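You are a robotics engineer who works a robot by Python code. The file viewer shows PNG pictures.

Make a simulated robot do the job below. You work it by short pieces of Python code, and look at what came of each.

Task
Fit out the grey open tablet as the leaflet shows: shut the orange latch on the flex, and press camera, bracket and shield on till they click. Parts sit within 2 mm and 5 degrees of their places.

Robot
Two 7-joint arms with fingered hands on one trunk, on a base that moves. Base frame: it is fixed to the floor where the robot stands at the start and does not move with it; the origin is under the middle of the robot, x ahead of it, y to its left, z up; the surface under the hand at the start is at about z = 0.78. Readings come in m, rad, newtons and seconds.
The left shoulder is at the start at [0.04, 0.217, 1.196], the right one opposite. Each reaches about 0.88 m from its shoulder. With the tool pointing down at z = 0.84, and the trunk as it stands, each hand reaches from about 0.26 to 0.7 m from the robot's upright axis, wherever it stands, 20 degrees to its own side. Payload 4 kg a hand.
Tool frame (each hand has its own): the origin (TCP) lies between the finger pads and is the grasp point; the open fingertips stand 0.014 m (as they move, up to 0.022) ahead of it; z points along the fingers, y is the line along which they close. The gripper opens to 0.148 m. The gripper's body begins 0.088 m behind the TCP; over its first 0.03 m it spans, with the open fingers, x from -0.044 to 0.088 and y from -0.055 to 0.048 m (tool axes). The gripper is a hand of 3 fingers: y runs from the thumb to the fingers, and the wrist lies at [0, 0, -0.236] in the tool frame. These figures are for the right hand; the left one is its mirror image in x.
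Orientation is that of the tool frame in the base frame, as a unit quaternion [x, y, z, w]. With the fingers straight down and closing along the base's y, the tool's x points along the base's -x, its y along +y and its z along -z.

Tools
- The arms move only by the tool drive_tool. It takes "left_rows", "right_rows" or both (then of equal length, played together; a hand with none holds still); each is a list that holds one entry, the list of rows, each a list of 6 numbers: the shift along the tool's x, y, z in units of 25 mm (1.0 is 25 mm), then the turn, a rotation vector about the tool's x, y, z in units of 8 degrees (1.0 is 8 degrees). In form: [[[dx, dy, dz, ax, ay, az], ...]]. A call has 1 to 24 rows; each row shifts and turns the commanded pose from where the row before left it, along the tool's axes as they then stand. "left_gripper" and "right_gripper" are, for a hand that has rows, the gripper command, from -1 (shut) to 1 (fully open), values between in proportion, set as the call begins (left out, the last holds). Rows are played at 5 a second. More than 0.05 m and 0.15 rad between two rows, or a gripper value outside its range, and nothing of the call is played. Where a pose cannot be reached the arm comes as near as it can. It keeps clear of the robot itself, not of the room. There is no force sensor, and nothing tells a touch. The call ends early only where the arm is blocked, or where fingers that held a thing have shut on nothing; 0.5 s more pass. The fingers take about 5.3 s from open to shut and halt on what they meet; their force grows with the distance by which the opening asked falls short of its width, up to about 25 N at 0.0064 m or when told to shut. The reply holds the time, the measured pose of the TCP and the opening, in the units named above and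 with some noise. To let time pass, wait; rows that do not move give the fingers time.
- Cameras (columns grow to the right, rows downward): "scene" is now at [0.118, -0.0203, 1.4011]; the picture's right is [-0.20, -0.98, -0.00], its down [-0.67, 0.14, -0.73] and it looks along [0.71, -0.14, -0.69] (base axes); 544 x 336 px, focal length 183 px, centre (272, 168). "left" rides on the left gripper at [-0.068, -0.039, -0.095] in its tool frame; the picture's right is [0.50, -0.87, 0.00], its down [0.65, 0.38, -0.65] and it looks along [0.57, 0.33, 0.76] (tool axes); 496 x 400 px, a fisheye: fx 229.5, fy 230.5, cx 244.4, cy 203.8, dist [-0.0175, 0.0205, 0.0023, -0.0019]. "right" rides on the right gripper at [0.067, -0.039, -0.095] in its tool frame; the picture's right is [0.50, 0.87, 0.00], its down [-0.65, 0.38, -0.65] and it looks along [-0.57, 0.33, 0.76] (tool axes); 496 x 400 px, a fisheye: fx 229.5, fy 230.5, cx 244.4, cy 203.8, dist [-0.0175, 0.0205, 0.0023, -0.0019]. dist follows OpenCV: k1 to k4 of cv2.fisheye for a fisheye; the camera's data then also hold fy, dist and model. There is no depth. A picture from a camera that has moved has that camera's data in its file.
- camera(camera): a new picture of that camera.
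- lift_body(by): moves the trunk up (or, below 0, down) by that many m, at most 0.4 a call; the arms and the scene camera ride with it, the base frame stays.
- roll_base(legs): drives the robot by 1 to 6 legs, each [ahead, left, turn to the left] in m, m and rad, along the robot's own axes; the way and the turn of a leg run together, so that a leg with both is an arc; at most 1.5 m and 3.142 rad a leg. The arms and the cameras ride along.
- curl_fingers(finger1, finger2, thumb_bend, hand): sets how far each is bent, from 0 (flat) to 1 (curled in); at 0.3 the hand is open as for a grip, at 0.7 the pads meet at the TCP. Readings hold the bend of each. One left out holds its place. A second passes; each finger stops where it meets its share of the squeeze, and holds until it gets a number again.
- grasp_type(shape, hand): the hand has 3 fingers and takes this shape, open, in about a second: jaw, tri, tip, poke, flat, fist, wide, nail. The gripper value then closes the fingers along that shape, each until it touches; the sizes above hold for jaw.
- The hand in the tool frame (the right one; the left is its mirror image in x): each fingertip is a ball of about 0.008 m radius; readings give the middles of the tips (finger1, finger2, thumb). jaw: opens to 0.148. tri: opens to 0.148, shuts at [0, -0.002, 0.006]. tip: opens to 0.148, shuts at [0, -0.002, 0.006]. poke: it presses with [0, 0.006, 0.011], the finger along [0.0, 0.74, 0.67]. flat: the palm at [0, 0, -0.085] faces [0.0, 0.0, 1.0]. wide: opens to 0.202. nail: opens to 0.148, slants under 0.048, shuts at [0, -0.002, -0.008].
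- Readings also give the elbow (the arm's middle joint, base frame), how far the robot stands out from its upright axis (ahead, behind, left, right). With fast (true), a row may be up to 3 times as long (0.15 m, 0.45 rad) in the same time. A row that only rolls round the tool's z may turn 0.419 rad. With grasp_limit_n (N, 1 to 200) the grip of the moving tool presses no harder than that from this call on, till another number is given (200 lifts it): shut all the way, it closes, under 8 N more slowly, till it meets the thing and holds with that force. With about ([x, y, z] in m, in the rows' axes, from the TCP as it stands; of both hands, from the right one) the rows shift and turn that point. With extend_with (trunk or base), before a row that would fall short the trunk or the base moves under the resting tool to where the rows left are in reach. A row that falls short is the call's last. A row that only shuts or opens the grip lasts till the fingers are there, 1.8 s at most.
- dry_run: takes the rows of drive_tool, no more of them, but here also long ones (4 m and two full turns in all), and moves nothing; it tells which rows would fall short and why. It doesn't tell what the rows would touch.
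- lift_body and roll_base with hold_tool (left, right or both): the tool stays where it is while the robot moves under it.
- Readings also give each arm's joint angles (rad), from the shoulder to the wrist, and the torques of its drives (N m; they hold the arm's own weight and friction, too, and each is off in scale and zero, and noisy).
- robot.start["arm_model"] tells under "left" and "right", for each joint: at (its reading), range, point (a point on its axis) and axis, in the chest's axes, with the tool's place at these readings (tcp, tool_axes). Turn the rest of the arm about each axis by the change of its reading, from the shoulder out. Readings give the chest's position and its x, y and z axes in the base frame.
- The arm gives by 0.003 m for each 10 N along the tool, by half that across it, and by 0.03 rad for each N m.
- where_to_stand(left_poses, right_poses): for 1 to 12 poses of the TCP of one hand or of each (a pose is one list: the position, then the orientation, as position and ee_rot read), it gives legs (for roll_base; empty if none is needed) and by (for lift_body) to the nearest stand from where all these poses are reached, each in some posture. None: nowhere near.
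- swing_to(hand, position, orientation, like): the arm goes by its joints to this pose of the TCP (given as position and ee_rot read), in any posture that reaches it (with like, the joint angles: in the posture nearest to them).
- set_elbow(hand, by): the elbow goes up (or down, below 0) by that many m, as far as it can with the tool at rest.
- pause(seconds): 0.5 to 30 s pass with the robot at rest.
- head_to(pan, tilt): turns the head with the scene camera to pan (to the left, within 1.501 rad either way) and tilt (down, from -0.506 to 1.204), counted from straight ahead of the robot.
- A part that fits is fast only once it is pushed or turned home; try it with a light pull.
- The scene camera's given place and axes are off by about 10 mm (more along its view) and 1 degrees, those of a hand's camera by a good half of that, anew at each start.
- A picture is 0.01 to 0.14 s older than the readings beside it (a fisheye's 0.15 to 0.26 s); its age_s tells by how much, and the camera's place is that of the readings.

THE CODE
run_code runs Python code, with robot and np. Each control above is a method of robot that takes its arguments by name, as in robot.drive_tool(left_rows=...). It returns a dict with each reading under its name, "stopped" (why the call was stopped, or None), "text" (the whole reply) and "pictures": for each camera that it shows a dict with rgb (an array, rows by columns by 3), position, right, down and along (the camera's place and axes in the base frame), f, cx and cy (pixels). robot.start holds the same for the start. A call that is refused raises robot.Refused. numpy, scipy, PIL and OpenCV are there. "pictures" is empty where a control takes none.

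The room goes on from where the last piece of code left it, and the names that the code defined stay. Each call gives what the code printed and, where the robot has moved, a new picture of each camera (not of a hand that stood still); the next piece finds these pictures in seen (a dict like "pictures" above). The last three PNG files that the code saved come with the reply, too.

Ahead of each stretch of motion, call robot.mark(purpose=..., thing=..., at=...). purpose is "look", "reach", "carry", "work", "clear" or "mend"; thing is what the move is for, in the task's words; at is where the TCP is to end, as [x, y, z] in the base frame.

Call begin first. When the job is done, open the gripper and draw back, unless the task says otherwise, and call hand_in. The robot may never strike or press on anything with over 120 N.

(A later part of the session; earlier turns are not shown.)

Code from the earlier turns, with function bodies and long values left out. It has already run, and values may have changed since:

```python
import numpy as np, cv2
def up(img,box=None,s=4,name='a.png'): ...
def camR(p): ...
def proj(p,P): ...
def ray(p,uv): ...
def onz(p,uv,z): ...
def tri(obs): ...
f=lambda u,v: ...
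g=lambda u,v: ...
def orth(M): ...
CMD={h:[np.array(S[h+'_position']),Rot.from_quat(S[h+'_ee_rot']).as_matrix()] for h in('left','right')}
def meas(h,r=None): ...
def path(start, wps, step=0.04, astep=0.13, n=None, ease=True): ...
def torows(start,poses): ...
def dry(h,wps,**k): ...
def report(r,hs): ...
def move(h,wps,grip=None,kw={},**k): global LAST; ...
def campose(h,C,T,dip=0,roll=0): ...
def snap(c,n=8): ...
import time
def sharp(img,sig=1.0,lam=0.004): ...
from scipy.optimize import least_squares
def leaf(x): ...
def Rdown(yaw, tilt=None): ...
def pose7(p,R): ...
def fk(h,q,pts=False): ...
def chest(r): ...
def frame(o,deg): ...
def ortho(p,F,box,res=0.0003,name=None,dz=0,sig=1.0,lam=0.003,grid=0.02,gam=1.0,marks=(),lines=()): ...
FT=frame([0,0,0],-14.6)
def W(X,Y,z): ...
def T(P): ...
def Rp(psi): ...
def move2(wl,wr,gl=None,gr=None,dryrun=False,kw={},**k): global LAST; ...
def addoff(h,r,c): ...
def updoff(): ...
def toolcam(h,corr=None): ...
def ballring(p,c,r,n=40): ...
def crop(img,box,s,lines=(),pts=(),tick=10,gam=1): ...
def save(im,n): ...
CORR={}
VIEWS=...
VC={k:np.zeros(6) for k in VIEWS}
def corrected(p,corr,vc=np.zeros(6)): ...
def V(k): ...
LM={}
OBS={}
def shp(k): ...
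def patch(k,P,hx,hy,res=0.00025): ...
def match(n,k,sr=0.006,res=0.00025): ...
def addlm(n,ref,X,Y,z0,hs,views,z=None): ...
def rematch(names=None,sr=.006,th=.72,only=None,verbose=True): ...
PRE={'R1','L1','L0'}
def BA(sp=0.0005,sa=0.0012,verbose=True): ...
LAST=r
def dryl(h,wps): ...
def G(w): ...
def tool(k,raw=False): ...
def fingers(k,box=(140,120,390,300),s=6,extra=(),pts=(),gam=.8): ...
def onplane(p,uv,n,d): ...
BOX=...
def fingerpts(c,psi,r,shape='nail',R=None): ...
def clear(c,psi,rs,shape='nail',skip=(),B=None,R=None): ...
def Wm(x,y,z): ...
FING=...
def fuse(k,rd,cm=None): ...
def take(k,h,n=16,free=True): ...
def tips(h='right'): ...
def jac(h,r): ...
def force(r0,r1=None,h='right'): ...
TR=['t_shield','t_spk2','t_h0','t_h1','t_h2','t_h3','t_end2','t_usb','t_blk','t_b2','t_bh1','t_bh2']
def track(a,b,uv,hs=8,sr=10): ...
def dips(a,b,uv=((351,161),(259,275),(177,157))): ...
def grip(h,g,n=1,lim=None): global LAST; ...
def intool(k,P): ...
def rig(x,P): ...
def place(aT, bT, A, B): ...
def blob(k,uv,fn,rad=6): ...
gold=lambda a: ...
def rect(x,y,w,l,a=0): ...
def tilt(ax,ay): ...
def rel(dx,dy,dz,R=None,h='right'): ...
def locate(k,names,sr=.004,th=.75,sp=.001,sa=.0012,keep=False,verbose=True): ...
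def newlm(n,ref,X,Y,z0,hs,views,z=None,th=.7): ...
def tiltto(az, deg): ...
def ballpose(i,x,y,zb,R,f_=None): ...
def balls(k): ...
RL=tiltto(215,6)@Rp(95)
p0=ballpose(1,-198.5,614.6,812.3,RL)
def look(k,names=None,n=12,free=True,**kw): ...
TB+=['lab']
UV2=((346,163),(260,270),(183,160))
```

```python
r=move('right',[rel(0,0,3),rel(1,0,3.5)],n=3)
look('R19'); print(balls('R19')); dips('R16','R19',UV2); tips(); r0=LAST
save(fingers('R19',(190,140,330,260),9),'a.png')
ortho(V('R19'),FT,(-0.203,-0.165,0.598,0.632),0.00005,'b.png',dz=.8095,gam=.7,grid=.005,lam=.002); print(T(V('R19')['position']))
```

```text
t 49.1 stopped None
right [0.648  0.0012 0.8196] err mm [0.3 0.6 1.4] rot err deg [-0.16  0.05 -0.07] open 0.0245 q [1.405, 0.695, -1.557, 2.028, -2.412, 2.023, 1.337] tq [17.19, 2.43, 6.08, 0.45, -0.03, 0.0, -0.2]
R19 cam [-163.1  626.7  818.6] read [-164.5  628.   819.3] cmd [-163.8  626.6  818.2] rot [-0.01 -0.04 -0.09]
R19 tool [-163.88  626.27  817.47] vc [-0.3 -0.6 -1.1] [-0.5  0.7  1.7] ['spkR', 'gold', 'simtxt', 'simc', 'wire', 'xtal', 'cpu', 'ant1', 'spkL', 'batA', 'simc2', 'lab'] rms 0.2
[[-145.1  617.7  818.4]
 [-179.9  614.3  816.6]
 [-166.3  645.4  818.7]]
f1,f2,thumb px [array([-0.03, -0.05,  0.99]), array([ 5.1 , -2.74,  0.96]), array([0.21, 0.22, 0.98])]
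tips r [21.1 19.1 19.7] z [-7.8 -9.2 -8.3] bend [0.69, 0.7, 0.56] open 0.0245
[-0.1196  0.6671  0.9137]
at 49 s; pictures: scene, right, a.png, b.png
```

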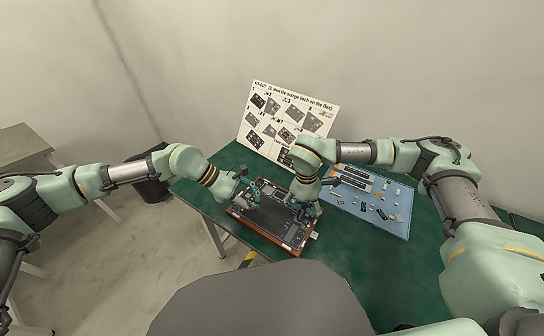

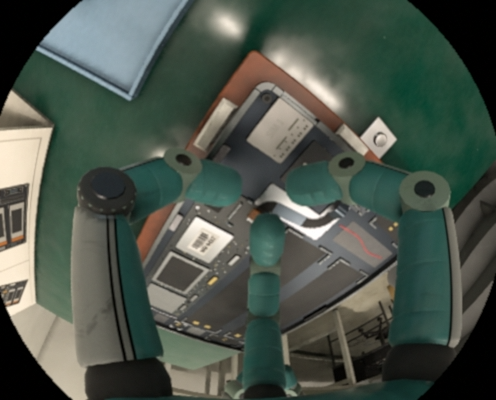

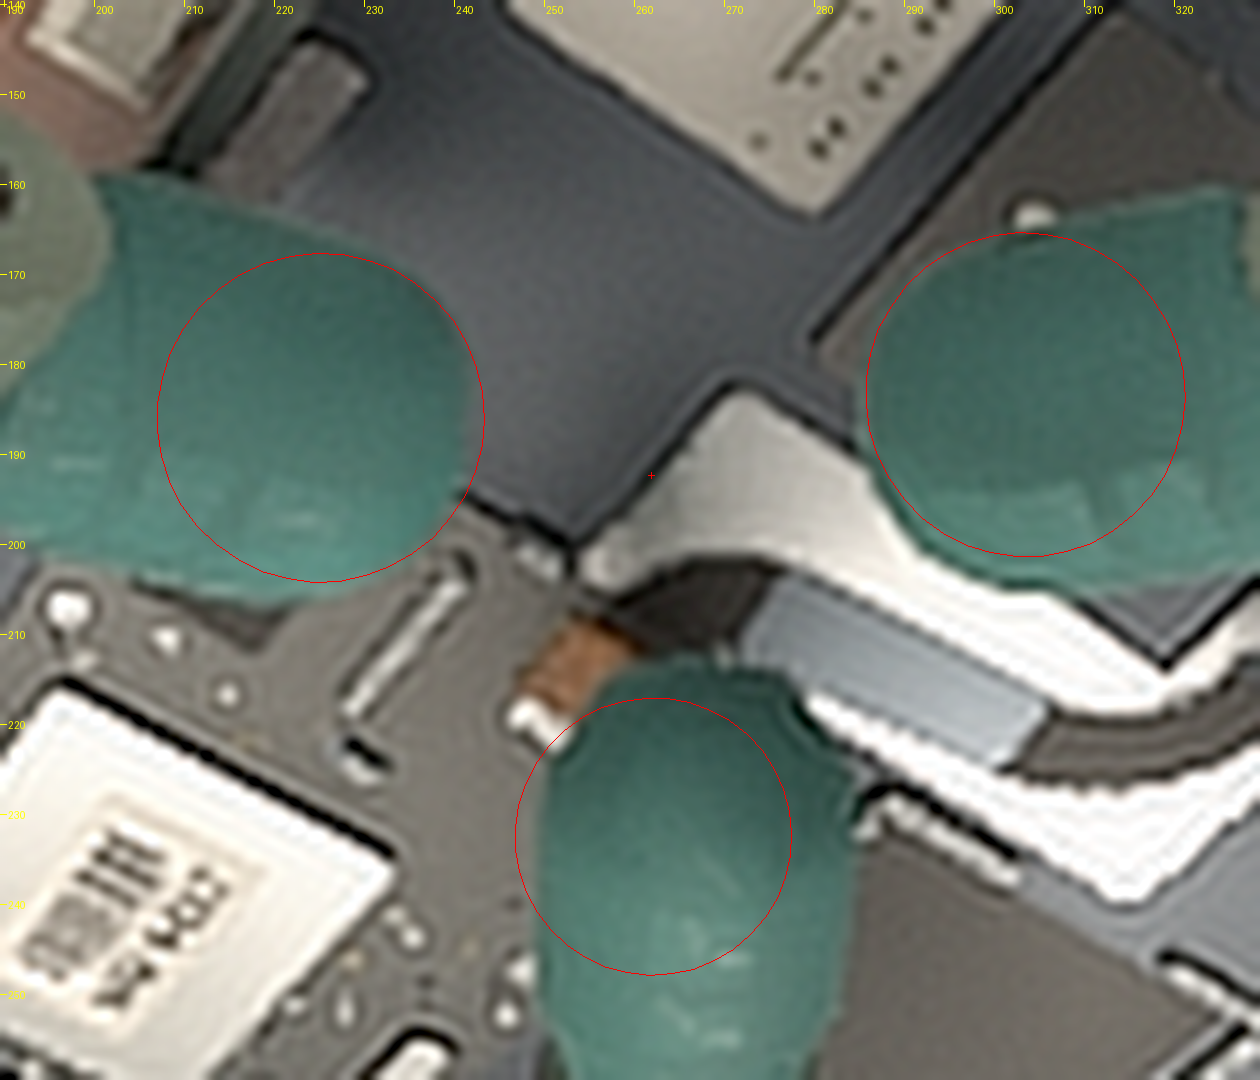

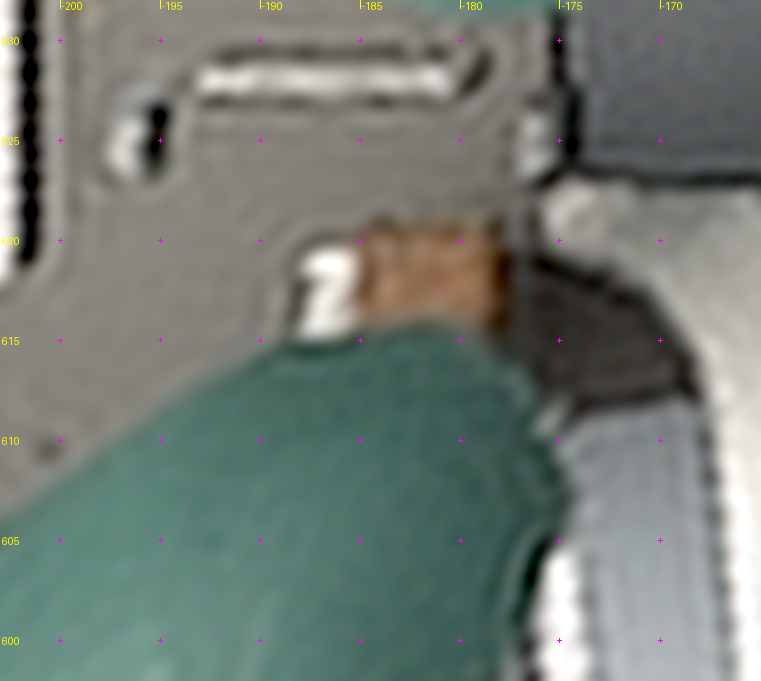

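```python
r=move('right',[rel(-2,0.3,-2),rel(-2,0.3,-7.5)],n=4); force(r0)
look('R20',free=False); print(balls('R20')); dips('R16','R20',UV2); tips()
save(fingers('R20',(190,140,330,260),9),'a.png')
```

```text
t 50.2 stopped None
right [0.6479 0.0024 0.8127] err mm [-0.6 -0.1  2. ] rot err deg [-0.01 -0.12 -0.06] open 0.0245 q [1.395, 0.691, -1.562, 2.019, -2.421, 2.011, 1.339] tq [16.04, 2.15, 5.76, 0.18, -0.11, 0.03, -0.19]
force on hand [ 0.  -0.2  2. ] resid [-0.42 -0.34  0.21 -0.13 -0.04  0.08  0.01]
R20 cam [-165.6  627.4  811.6] read [-165.6  627.6  812.4] cmd [-165.8  626.9  810.7] rot [0.02 0.01 0.04]
R20 tool [-166.45  627.17  812.04] vc [-0.9 -0.3  0.1] [ 0.  -0.1  0.2] ['gold', 'simtxt', 'wire', 'xtal', 'cpu', 'ant1', 'spkL', 'batA', 'simc2', 'lab'] rms 0.17
[[-147.7  618.6  813. ]
 [-182.7  614.   810.7]
 [-168.8  646.3  813.3]]
f1,f2,thumb px [array([-0.02, -0.04,  0.99]), array([ 0.02, -0.06,  0.99]), array([0.58, 0.67, 0.99])]
tips r [21.1 20.1 19.7] z [-7.8 -8.8 -8.3] bend [0.69, 0.69, 0.56] open 0.0245
at 50 s; pictures: scene, right, a.png
```

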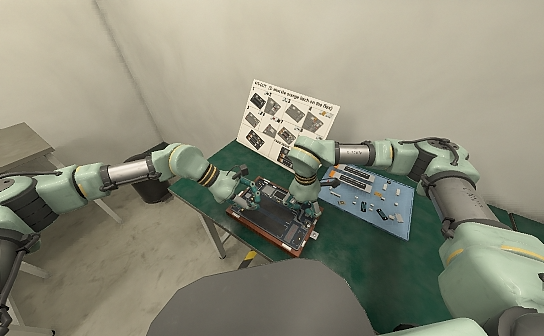

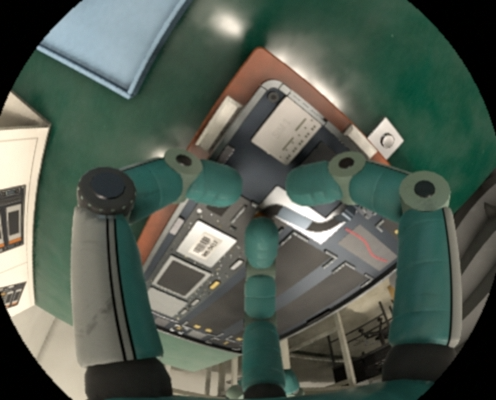

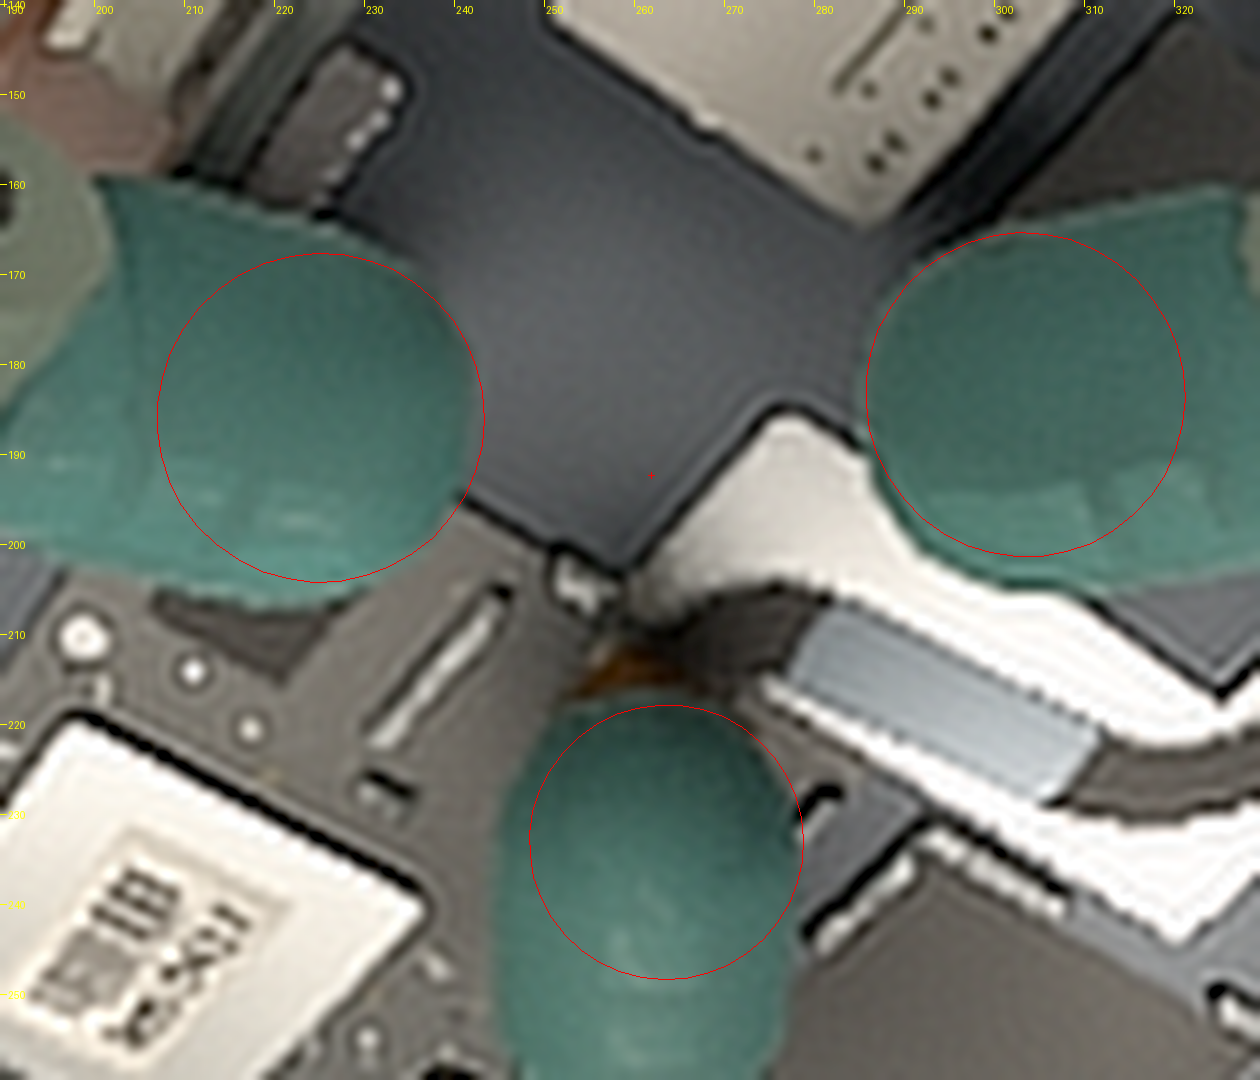

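```python
r=move('right',[rel(1,0,-2.2)],n=2); force(r0)
look('R21',free=False); print(balls('R21')); dips('R20','R21',UV2); tips()
for psi in range(100,135,4): print(psi,[clear((38.7+dx,852.2+dy,783.5),psi,[23,19]) for dx,dy in((0,0),(.5,1.5))])
for k in('R8','R9','R10'): locate(k,['t_shield','t_blk','t_b2','t_b1','t_bh1','t_bh2','t_b1r'])
save(np.hstack([ortho(V(k),FT,(0.005,0.07,0.825,0.875),0.00009,dz=.7872,grid=.005,lines=[rect(38.7,852.2,24.5,18.5,-4)]) for k in('R5','R10')]),'a.png')
```

```text
t 50.8 stopped None
right [0.6468 0.0031 0.8123] err mm [-1.4  1.6  3.8] rot err deg [ 0.08 -0.04  0.02] open 0.0258 q [1.389, 0.691, -1.56, 2.021, -2.423, 2.007, 1.34] tq [14.59, 3.5, 4.55, 0.63, -0.12, 0.24, -0.14]
force on hand [-1.6 -0.9  4.9] resid [-0.55  0.3   0.19  0.52 -0.11  0.02  0.06]
R21 cam [-166.3  627.3  809.5] read [-166.   626.3  812. ] cmd [-164.8  626.9  808.5] rot [-0.03  0.11  0.03]
R21 tool [-166.73  627.01  810.45] vc [-0.5  0.  -0.1] [-0.1 -0.5 -0.2] ['gold', 'simtxt', 'wire', 'xtal', 'cpu', 'ant1', 'spkL', 'batA', 'simc2', 'lab'] rms 0.17
[[-148.   618.5  811.4]
 [-183.5  614.9  809.7]
 [-169.1  646.1  811.7]]
f1,f2,thumb px [array([ 0., -0.,  1.]), array([-0.02,  0.02,  0.99]), array([-0.33, -0.09,  0.98])]
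tips r [21.1 19.8 19.7] z [-7.8 -9.3 -8.3] bend [0.69, 0.7, 0.56] open 0.0258
100 [[('b3', -6.5), ('bat1', -5.3), ('shield', -2.8)], [('bat1', -6.2), ('b3', -5.3), ('shield', -3.6)]]
104 [[('b3', -5.2), ('bat1', -3.0), ('shield', -2.1)], [('bat1', -3.8), ('b3', -3.7), ('shield', -3.2)]]
108 [[('b3', -3.6), ('shield', -1.5), ('bat1', -0.7)], [('shield', -2.6), ('b3', -2.1), ('bat1', -1.4)]]
112 [[('b3', -1.9), ('shield', -0.9), ('bat1', 1.5)], [('shield', -2.1), ('b3', -0.4), ('bat1', 1.0)]]
116 [[('shield', -0.3), ('b3', -0.2), ('bat2', 1.6)], [('shield', -1.5), ('b3', 1.3), ('bat2', 1.4)]]
120 [[('shield', 0.1), ('bat2', 0.4), ('b3', 1.4)], [('shield', -1.0), ('bat2', -0.2), ('b3', 2.9)]]
124 [[('shield', -0.5), ('bat2', 0.4), ('bat1', 1.7)], [('bat2', -0.7), ('shield', -0.6), ('bat1', 2.9)]]
128 [[('shield', -1.2), ('bat1', -0.7), ('bat2', 1.5)], [('shield', -0.2), ('bat2', 0.1), ('bat1', 0.6)]]
132 [[('bat1', -3.1), ('shield', -1.9), ('bat2', 3.3)], [('bat1', -1.8), ('shield', -0.7), ('bat2', 1.9)]]
R8 tool [119.58 864.31 781.72] vc [-1.   0.1 -0.7] [-0.2 -0.  -1. ] ['t_shield', 't_blk', 't_b2', 't_bh1', 't_bh2'] rms 0.08
R9 tool [119.98 865.3  782.19] vc [-0.3 -1.   0.2] [ 0.1  0.5 -1.3] ['t_shield', 't_blk', 't_b2', 't_b1', 't_bh1', 't_bh2'] rms 0.12
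R10 tool [119.01 865.07 802.89] vc [-1.3 -0.  -3.4] [ 0.  -0.1 -0.4] ['t_shield', 't_b2', 't_b1', 't_bh1', 't_bh2'] rms 0.24
at 51 s; pictures: scene, a.png
```

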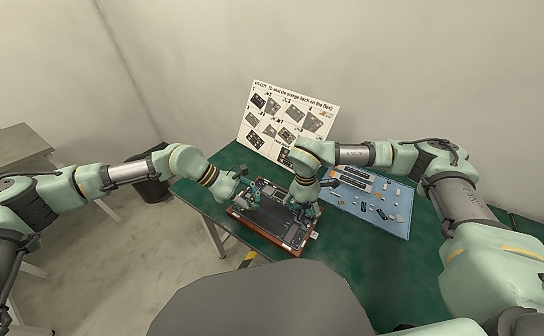

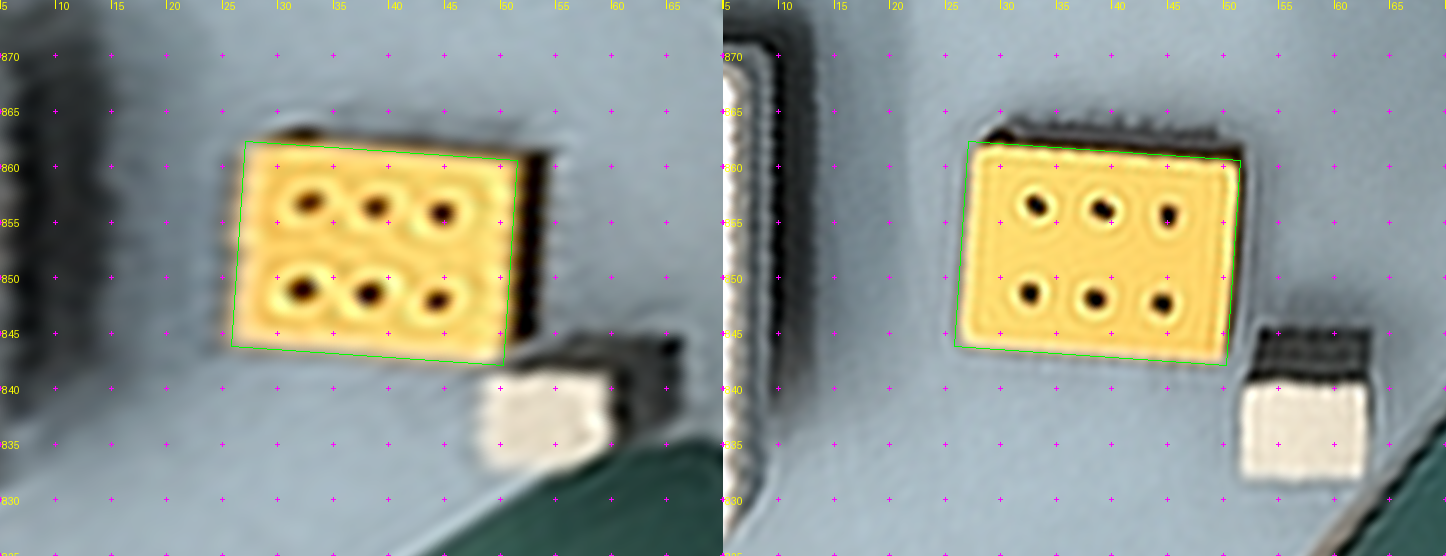

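```python
SP={k:.002 for k in VIEWS}
for k in('R1','L0','L6','R8','R9','R13','R14','R21'): SP[k]=.0006
for k in('R7','R12','R20','R2'): SP[k]=.001
for k in('L7','L8','L9','R17','R18','R19','R20'):
    VIEWS.pop(k)
for k in('L6','R12','R13','R14','R15','R16','R21'): locate(k,TB,keep=True,verbose=False)
locate('R7',TR,keep=True,verbose=False); locate('R8',TR,keep=True,verbose=False)
for k in('R9','R10'): locate(k,['t_shield','t_blk','t_b2','t_b1','t_bh1','t_bh2','t_b1r'],keep=True,verbose=False)
OLD={n:LM[n]['P'].copy() for n in LM}
for n in('Lcorner','boss1','wire2','label'):
    LM.pop(n)
    for kk in [kk for kk in OBS if kk[0]==n]: OBS.pop(kk)
def BA(sa=0.0012,verbose=True):
    names=list(LM); ni={n:i for i,n in enumerate(names)}; vs=[k for k in VIEWS if any(kk==k for (_,kk) in OBS)]
    x0=np.r_[CORR['left'],CORR['right'],np.concatenate([VC[k] for k in vs]),np.concatenate([LM[n]['P'] for n in names])]
    by={k:[(ni[n],o[0],o[1]) for (n,kk),o in OBS.items() if kk==k and n in ni] for k in vs}
    P0=np.array([LM[n]['P'] for n in names])
    def fun(x,det=False):
        c={'left':x[:6],'right':x[6:12]}; P=x[12+6*len(vs):].reshape(-1,3); out=[]; dd={}
        for i,k in enumerate(vs):
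            vc=x[12+6*i:18+6*i]; h,p=VIEWS[k]; sp=SP.get(k,.0006); s2=sa*(3 if sp>.0015 else 1)
            out+= [vc[:3]/([.003,.003,sp] if k in PRE else sp),vc[3:]/([s2,s2,.004] if k in PRE else s2)]
            e=(proj(corrected(p,c[h],vc),P[[b[0] for b in by[k]]])-np.array([b[1] for b in by[k]])); dd[k]=e
            e=e*np.array([b[2] for b in by[k]])[:,None]/0.2; n2=(e**2).sum(1,keepdims=True)+1e-12
            out.append((e*np.sqrt(4*np.log1p(n2/4)/n2)).ravel())
        for h in c:
            tc=toolcam(h,c[h]); out+=[(proj(tc,q)-u)/s for hh,q,u,s in FING if hh==h]+[c[h][:3]/.007,c[h][3:]/.01]
        out.append((P-P0).ravel()/0.05)
        return dd if det else np.concatenate(out)
    o=least_squares(fun,x0,x_scale=1e-3,max_nfev=25); x=o.x
    sd=np.sqrt(np.diag(np.linalg.inv(o.jac.T@o.jac)))
    CORR['left']=x[:6]; CORR['right']=x[6:12]
    for i,k in enumerate(vs): VC[k]=x[12+6*i:18+6*i]
    for i,n in enumerate(names): LM[n]['P']=x[12+6*len(vs)+3*i:][:3]
    print('cost',o.cost); print('L',x[:6]*1e3,sd[:6]*1e3); print('R',x[6:12]*1e3,sd[6:12]*1e3)
    if verbose:
        dd=fun(x,True)
        for k in vs: print(k,np.round(T(VC[k][:3])*1e3,1),np.round(VC[k][3:]*1e3,1),len(by[k]),'rms',round(np.sqrt((dd[k]**2).mean()),2))
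        for i,n in enumerate(names): print(n,np.round(T(LM[n]['P'])*1e3,1),np.round(T(LM[n]['P']-OLD.get(n,LM[n]['P']))*1e3,1))
        print([np.round(proj(toolcam(h,CORR[h]),q)-u,1) for h,q,u,s in FING])
t0=time.time(); BA(); print(time.time()-t0)
```

```text
cost 89.60791162535892
L [ 3.8346 -6.2682  7.1446 -1.3653  6.2158  6.8948] [0.4505 0.3891 0.4597 2.0795 1.932  1.5884]
R [-7.6031  2.371   9.4411  1.7331 -5.5205 -4.0791] [0.2654 0.277  0.3902 1.5831 1.3986 1.3808]
R1 [-0.1 -1.2  0.2] [ 0.5 -0.1  2. ] 3 rms 0.07
R2 [ 0.2 -0.5 -0.7] [-0.5  0.1 -1. ] 20 rms 0.11
R3 [ 0.5 -0.3  1.3] [-0.4 -1.   0.4] 25 rms 0.1
R4 [ 1.3  1.  -1.5] [-1.8 -0.6  0.8] 22 rms 0.14
L1 [-0.2  0.3  0.4] [-1.1  0.6  0.6] 5 rms 0.05
L2 [-1.7 -0.2  1.3] [-1.1  0.7  2.7] 5 rms 0.06
L3 [-0.8  0.4  1.4] [-1.5 -0.3  1.6] 4 rms 0.05
L4 [0.6 1.  0.1] [-1.5  4.8  2.6] 17 rms 0.08
L0 [-0.5  1.   0.2] [ 0.1 -0.2 -1.6] 7 rms 0.05
R5 [ 0.8  0.  -0.4] [0.9 1.2 2.7] 13 rms 0.11
L5 [0.6 0.  1.9] [-1.3 -0.3 -0.7] 15 rms 0.18
R6 [-0.6  0.3  1.8] [ 0.5 -0.6  0.7] 11 rms 0.05
R7 [-1.   0.7  0.3] [ 0.1 -0.3 -0.1] 10 rms 0.05
R8 [-0.6  0.4 -0.4] [-0.1 -0.2 -0.3] 10 rms 0.05
R9 [ 0.  -0.6  0.4] [ 0.2  0.4 -0.3] 6 rms 0.1
R10 [-1.   0.4 -3. ] [-0.4 -0.5  0.7] 5 rms 0.25
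R11 [-0.6 -0.9  0.5] [-0.2  0.6  1. ] 9 rms 0.09
L6 [-0.2  1.1 -0.2] [ 0.  -1.  -0.4] 12 rms 0.17
R12 [ 0.9 -0.2  0.6] [ 1.3  0.5 -0.6] 6 rms 0.14
R13 [ 1.1 -0.3 -0.1] [-0.1  0.1 -0. ] 6 rms 0.15
R14 [ 0.3 -0.5 -0.7] [-1.3  0.   0.7] 6 rms 0.16
R15 [-0.  -0.1 -1.5] [-2.1 -2.1  1.8] 10 rms 0.07
R16 [ 0.3 -0.5  2. ] [5.3 1.7 1.1] 11 rms 0.06
R21 [-0.6 -0.2  0.2] [-0.4 -0.   0. ] 10 rms 0.09
spkR [-134.3  524.7  805.7] [-0.  -0.3  0.5]
chipS [-146.5  609.7  807.7] [ 0.  -0.2  0.4]
chipB [-186.5  638.8  808. ] [-0.  -0.3  0.2]
gold [-251.7  604.3  808.5] [-0.1 -0.3  0.3]
simcage [-139.6  635.7  809.8] [-0.  -0.2  0.3]
batB [-337.9  517.5  805.4] [ 0.1 -0.4  0.6]
batA [-337.6  571.9  805.7] [-0.  -0.2  0.6]
spkL [-359.   529.7  806.3] [-0.5 -0.4 -0. ]
redpad [-356.9  592.   805.6] [-0.3 -0.3  0. ]
campad [-353.9  635.5  806.9] [-0.4 -0.3  0.2]
ant1 [-214.8  651.6  808.9] [ 0.  -0.3  0.3]
ant2 [-162.5  651.9  809. ] [-0.1 -0.2  0.3]
t_shield [ 39.  852.3 787.4] [0.3 0.2 0.1]
t_end [ 85.6 815.7 783.6] [ 0.4  0.3 -0.1]
t_port [119.3 864.4 784.5] [ 0.4  0.2 -0.1]
t_spk1 [  5.8 765.9 787.4] [ 0.2  0.1 -0.4]
t_spk2 [ 66.1 768.2 786.4] [ 0.3  0.1 -0.4]
t_sim [-63.1 741.7 784.3] [ 0.  -0.  -0.3]
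t_cam [ 63.1 943.3 786. ] [ 0.4  0.2 -0.1]
t_red [-142.9  810.9  787.1] [-0.2  0.1 -0.2]
t_b1r [-13.4 854.1 795.5] [ 0.2  0.2 -0. ]
t_b1l [-107.3  854.5  795.5] [-0.1  0.2 -0.3]
t_h0 [111.4 870.6 784.1] [0.5 0.3 0.2]
t_h1 [128.1 871.5 784.1] [0.4 0.3 0.1]
t_h2 [112.5 859.4 783.8] [0.5 0.4 0.2]
t_h3 [128.1 860.2 783.7] [0.5 0.4 0.2]
t_end2 [ 85.4 814.7 783.5] [0.4 0.2 0.2]
t_usb [119.4 870.3 785.7] [0.4 0.2 0.2]
t_blk [102.  838.9 791. ] [0.5 0.3 0.1]
t_hump [121.9 846.4 787. ] [0.5 0.3 0.1]
cpu [-260.2  628.8  809.6] [-0.1 -0.3  0.4]
t_b2 [100.8 903.  790.9] [ 0.5  0.4 -0. ]
t_b1 [ 54.8 902.5 792.3] [ 0.2  0.3 -0.1]
t_bh1 [111.8 797.7 787. ] [0.5 0.4 0.3]
t_bh2 [124.7 771.1 786.6] [0.5 0.4 0.3]
simtxt [-136.8  630.6  810.1] [-0.2 -0.2  0.3]
simc [-149.2  625.1  809.9] [-0.  -0.2  0.5]
wire [-159.3  509.1  806.3] [ 0.1 -0.4  0.7]
xtal [-222.8  604.   808.6] [-0.  -0.3  0.4]
slots [-135.   633.   810.2] [-0.1 -0.2  0.4]
simc2 [-148.9  646.7  810.2] [-0.  -0.3  0.3]
clamp [-115.8  601.7  807.5] [-0.  -0.1  0.2]
lab [-221.   629.9  809.1] [-0.  -0.3  0.2]
clampF [-152.2  662.1  807.1] [ 0.1 -0.5  0.4]
[array([-0.8,  0.2]), array([ 1. , -0.6]), array([-1.3,  1.1]), array([1.5, 0.4]), array([ 0.1, -0.2]), array([0.8, 0.5]), array([-1., -1.]), array([-0.5,  0.3]), array([1. , 1.6])]
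11.603083372116089
at 51 s; pictures: none, as the robot has not moved
```

```python
def move(h,wps,grip=None,kw={},settle=2,**k):
    global LAST
    poses=path(CMD[h],wps,**k)
    if len(poses)+settle>24: k['n']=24-settle; poses=path(CMD[h],wps,**k)
    a={h+'_rows':[torows(CMD[h],poses)+[[0.]*6]*settle]}
    if grip is not None: a[h+'_gripper']=grip
    r=robot.drive_tool(**a,**kw); LAST=r
    CMD[h]=[poses[-1][0],poses[-1][1]]
    report(r,[h])
    if r['stopped']: print(r['text'])
    return r
for n in BOX: b=list(BOX[n]); b[0]+=1.0; b[1]+=.5; BOX[n]=tuple(b)
print(clear((39.3,852.6,783.8),118,[22.5,19],skip=['shield']))
robot.mark(purpose="reach",thing="shield",at=Wm(39.3,852.6,783.8).tolist())
wps=[rel(0,0,12),(Wm(-140,655,842),Rp(98)),(Wm(25,838,825),Rp(117)),(Wm(39.3,852.6,808),Rp(118)),(Wm(39.3,852.6,794),Rp(118))]
r=move('right',wps,grip=G(.029),step=.028); tips()
TR=['t_shield','t_blk','t_b2','t_b1','t_bh1','t_bh2','t_b1r','t_b1l','t_spk1','t_spk2','t_sim','t_red']
look('R22',TR); take('L10','left'); locate('L10',TB)
save(fingers('R22',(120,90,400,300),5),'a.png')
ortho(V('L10'),FT,(-0.205,-0.115,0.555,0.632),0.00008,'b.png',dz=0.8095,gam=.8,grid=.005)
ortho(V('R22'),FT,(-0.03,0.08,0.81,0.95),0.00014,'c.png',dz=0.7955,gam=.8,grid=.01);
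```

```text
[('b3', 0.6), ('bat2', 1.2), ('bat1', 4.6)]
t 55.4 stopped None
right [ 0.8163 -0.2527  0.7943] err mm [1.1 0.2 0.3] rot err deg [ 0.34 -0.12  0.41] open 0.0299 q [1.36, 1.248, -1.557, 1.571, -2.133, 1.648, 0.105] tq [13.26, 4.09, 6.33, 0.21, -0.1, 0.06, -0.13]
tips r [21.9 23.6 21.9] z [-8.3 -7.7 -8.3] bend [0.67, 0.67, 0.55] open 0.0299
R22 cam [ 40.1 854.1 793.7] read [ 38.8 854.8 794. ] cmd [ 39.3 852.6 794. ] rot [0.01 0.23 0.36]
R22 tool [ 39.33 853.83 792.18] vc [ 0.1  0.1 -1.7] [ 0.5 -0.1 -2.2] ['t_shield', 't_b1', 't_spk2', 't_sim'] rms 0.23
L10 cam [-292.6  521.8  863. ] read [-291.9  522.1  865.4] cmd [-289.7  520.5  865.4] rot [-0.21  0.21  0.01]
L10 tool [-292.46  522.88  864.68] vc [-0.2  0.9  0.7] [-0.3 -0.4 -0.1] ['spkR', 'chipS', 'chipB', 'gold', 'simc', 'wire', 'xtal', 'cpu', 'ant1', 'spkL', 'campad', 'simc2'] rms 0.14
at 55 s; pictures: scene, right, a.png, b.png, c.png
```

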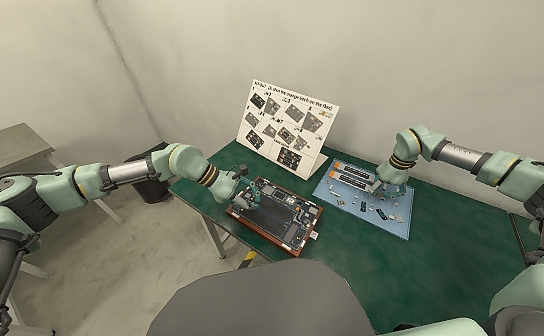

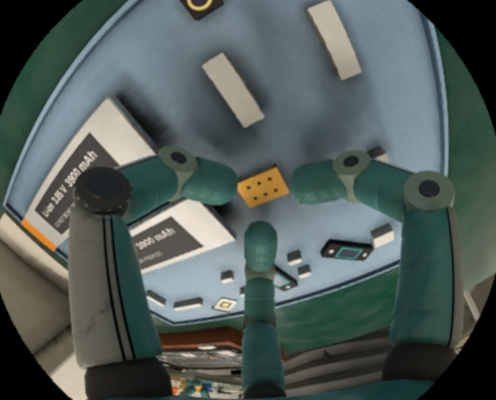

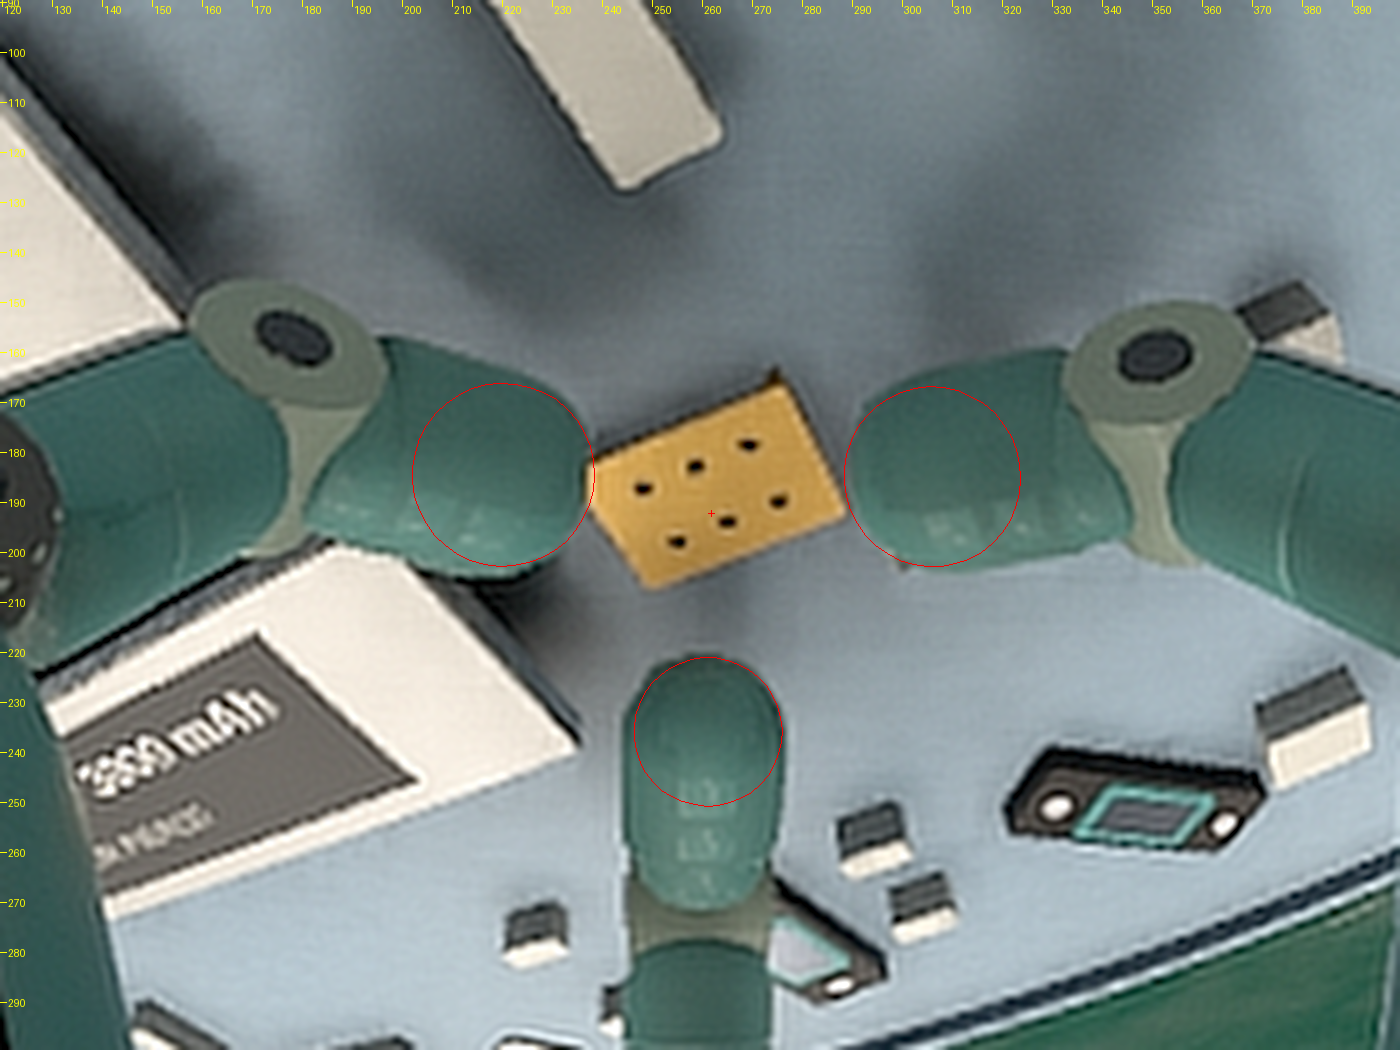

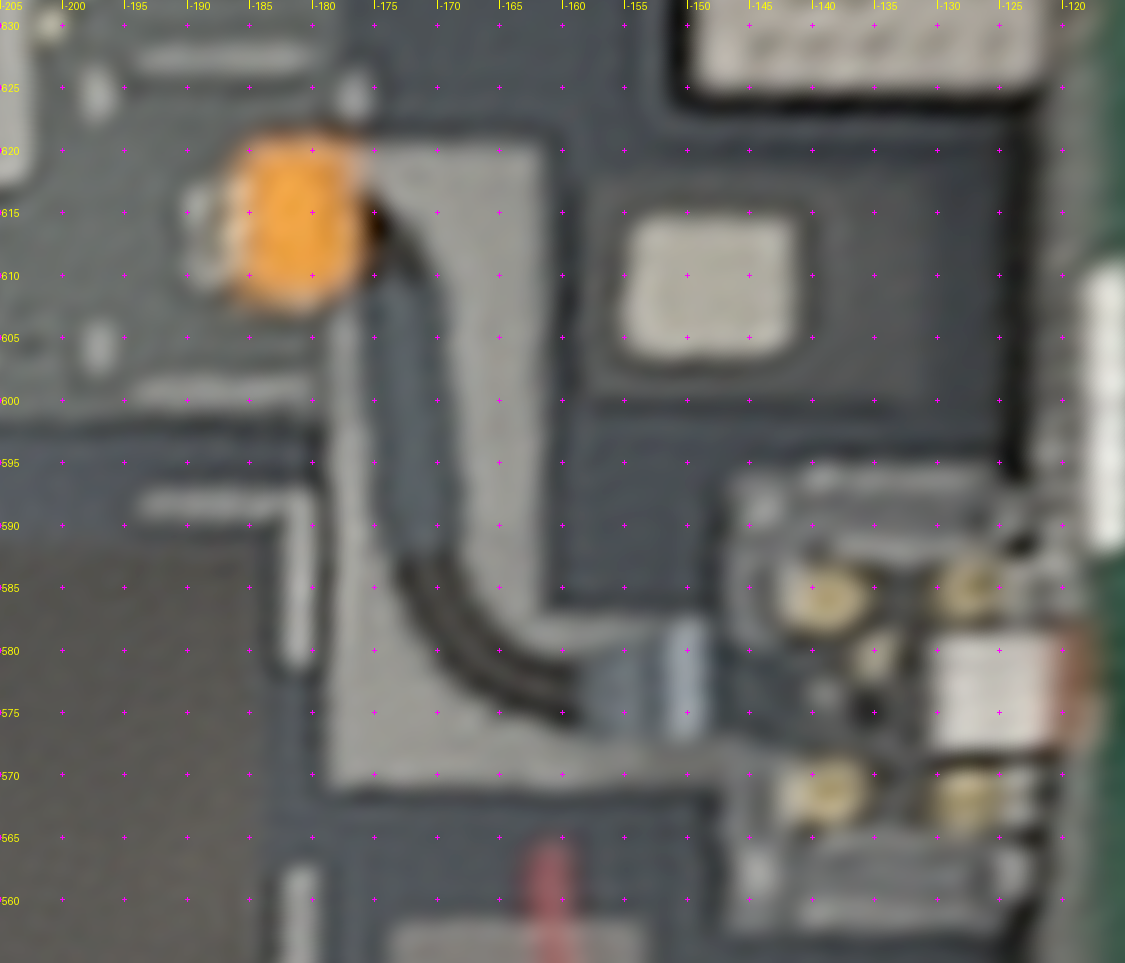

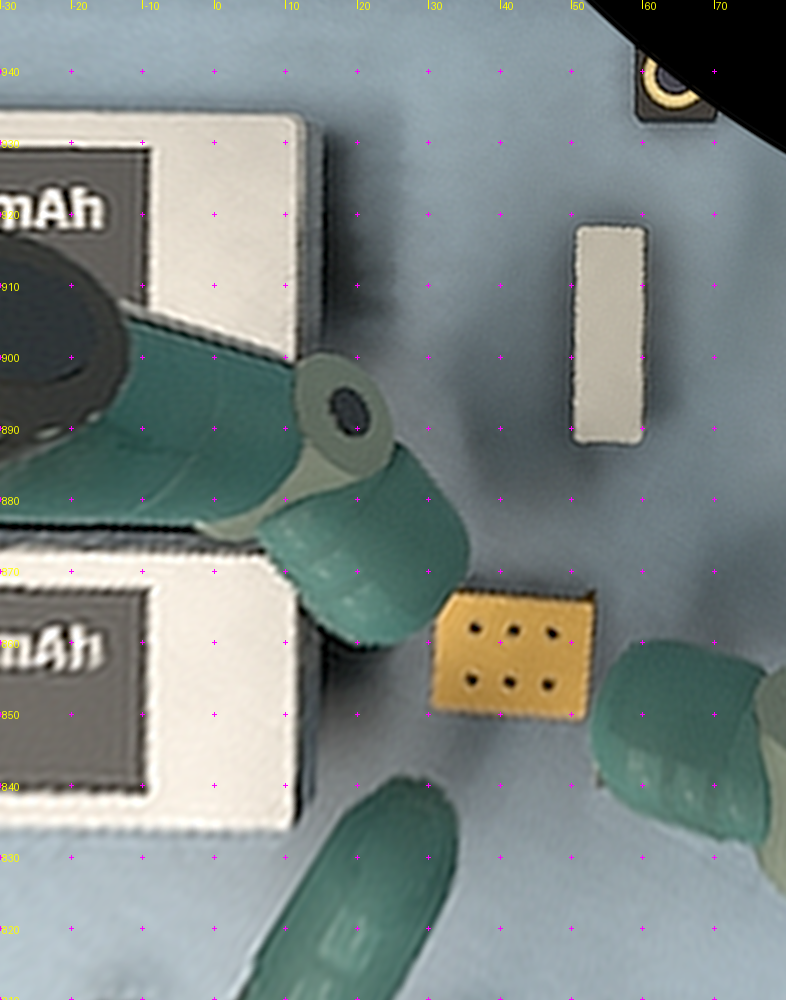

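```python
TR.remove('t_b1'); locate('R22',TR)
r=move('right',[(Wm(39.6,852.2,784.3),Rp(117.5))],n=4)
look('R23',TR); UV3=((351,161),(259,275),(177,157)); dips('R22','R23',UV3)
print(intool('R23',LM['t_shield']['P'])*1e3)
save(fingers('R23'),'a.png')
```

```text
R22 tool [ 39.66 854.95 793.48] vc [ 0.2  1.2 -0.3] [-0.4 -0.9  0. ] ['t_shield', 't_b2', 't_b1r', 't_spk1', 't_sim'] rms 0.31
t 56.8 stopped None
right [ 0.8143 -0.252   0.7858] err mm [-0.4  1.1  1.5] rot err deg [0.39 0.13 0.34] open 0.0299 q [1.335, 1.243, -1.553, 1.569, -2.129, 1.621, 0.127] tq [12.3, 4.09, 6.38, -0.18, -0.1, -0.13, -0.13]
R23 cam [ 39.7 852.8 784.7] read [ 38.6 852.7 785.5] cmd [ 39.6 852.2 784.3] rot [-0.13  0.38  0.39]
R23 tool [ 38.39 852.67 783.37] vc [-1.   0.  -1.3] [-0.3 -1.1  0.3] ['t_b1r', 't_spk2', 't_sim'] rms 0.15
f1,f2,thumb px [array([-0.01, -0.03,  1.  ]), array([ 0.01, -0.01,  1.  ]), array([-0.06,  0.04,  0.99])]
[ 0.3891  0.5896 -4.004 ]
at 57 s; pictures: scene, right, a.png
```

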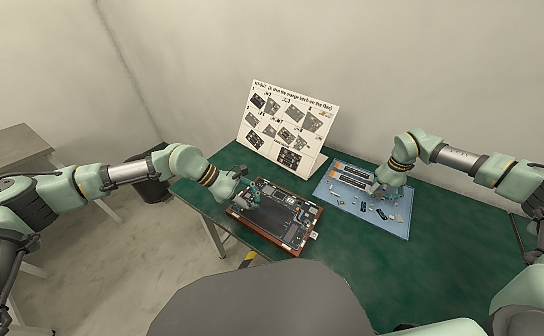

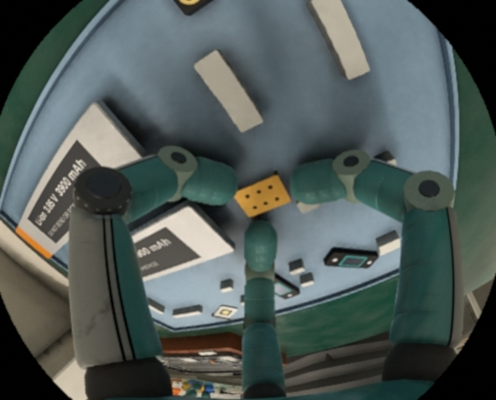

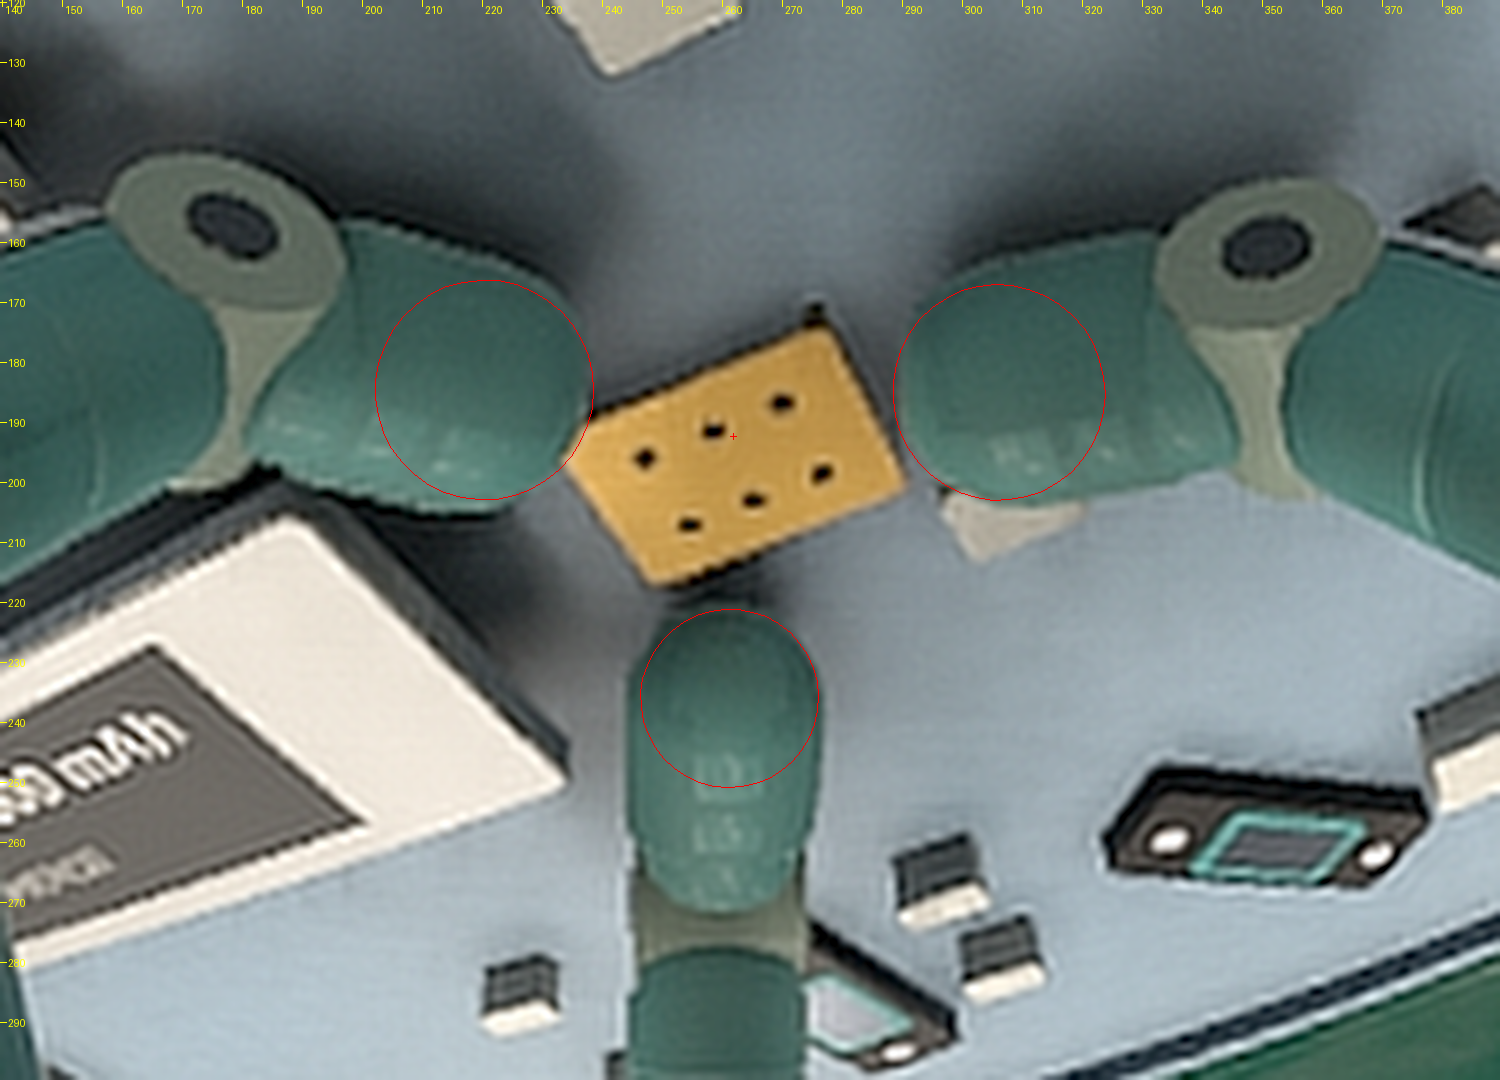

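```python
r=grip('right',-1,1,5)
robot.mark(purpose="carry",thing="shield",at=Wm(-186.7,614.3,810).tolist())
r=move('right',[rel(0,0,22)],n=4); tips()
look('R24',TR); save(fingers('R24',(200,150,320,250),12),'a.png')
```

```text
t 58.4 stopped None
right [ 0.8145 -0.2518  0.7863] err mm [-0.2  1.3  2. ] rot err deg [0.48 0.05 0.34] open 0.0149 q [1.335, 1.241, -1.553, 1.569, -2.129, 1.621, 0.127] tq [12.3, 4.91, 5.73, -0.04, 0.0, 0.07, -0.2]
tips r [13.6 13.5 16.1] z [-8.9 -9.7 -8.8] bend [0.72, 0.72, 0.59] open 0.0149
t 59.7 stopped None
right [ 0.8139 -0.2518  0.8053] err mm [-0.8  1.3 -1. ] rot err deg [0.48 0.05 0.34] open 0.0146 q [1.379, 1.253, -1.55, 1.59, -2.142, 1.681, 0.11] tq [13.32, 4.02, 6.46, -0.2, -0.07, 0.04, -0.21]
tips r [13.6 13.5 14.4] z [-8.9 -9.7 -8.3] bend [0.72, 0.72, 0.59] open 0.0146
R24 cam [ 38.6 851.8 804.3] read [ 38.5 852.3 805. ] cmd [ 39.6 852.2 806.3] rot [-0.15  0.34  0.32]
R24 tool [ 38.02 852.97 804.3 ] vc [-1.   0.9 -1. ] [ 0.1 -0.3 -0.1] ['t_blk'] rms 0.04
at 60 s; pictures: scene, right, a.png
```

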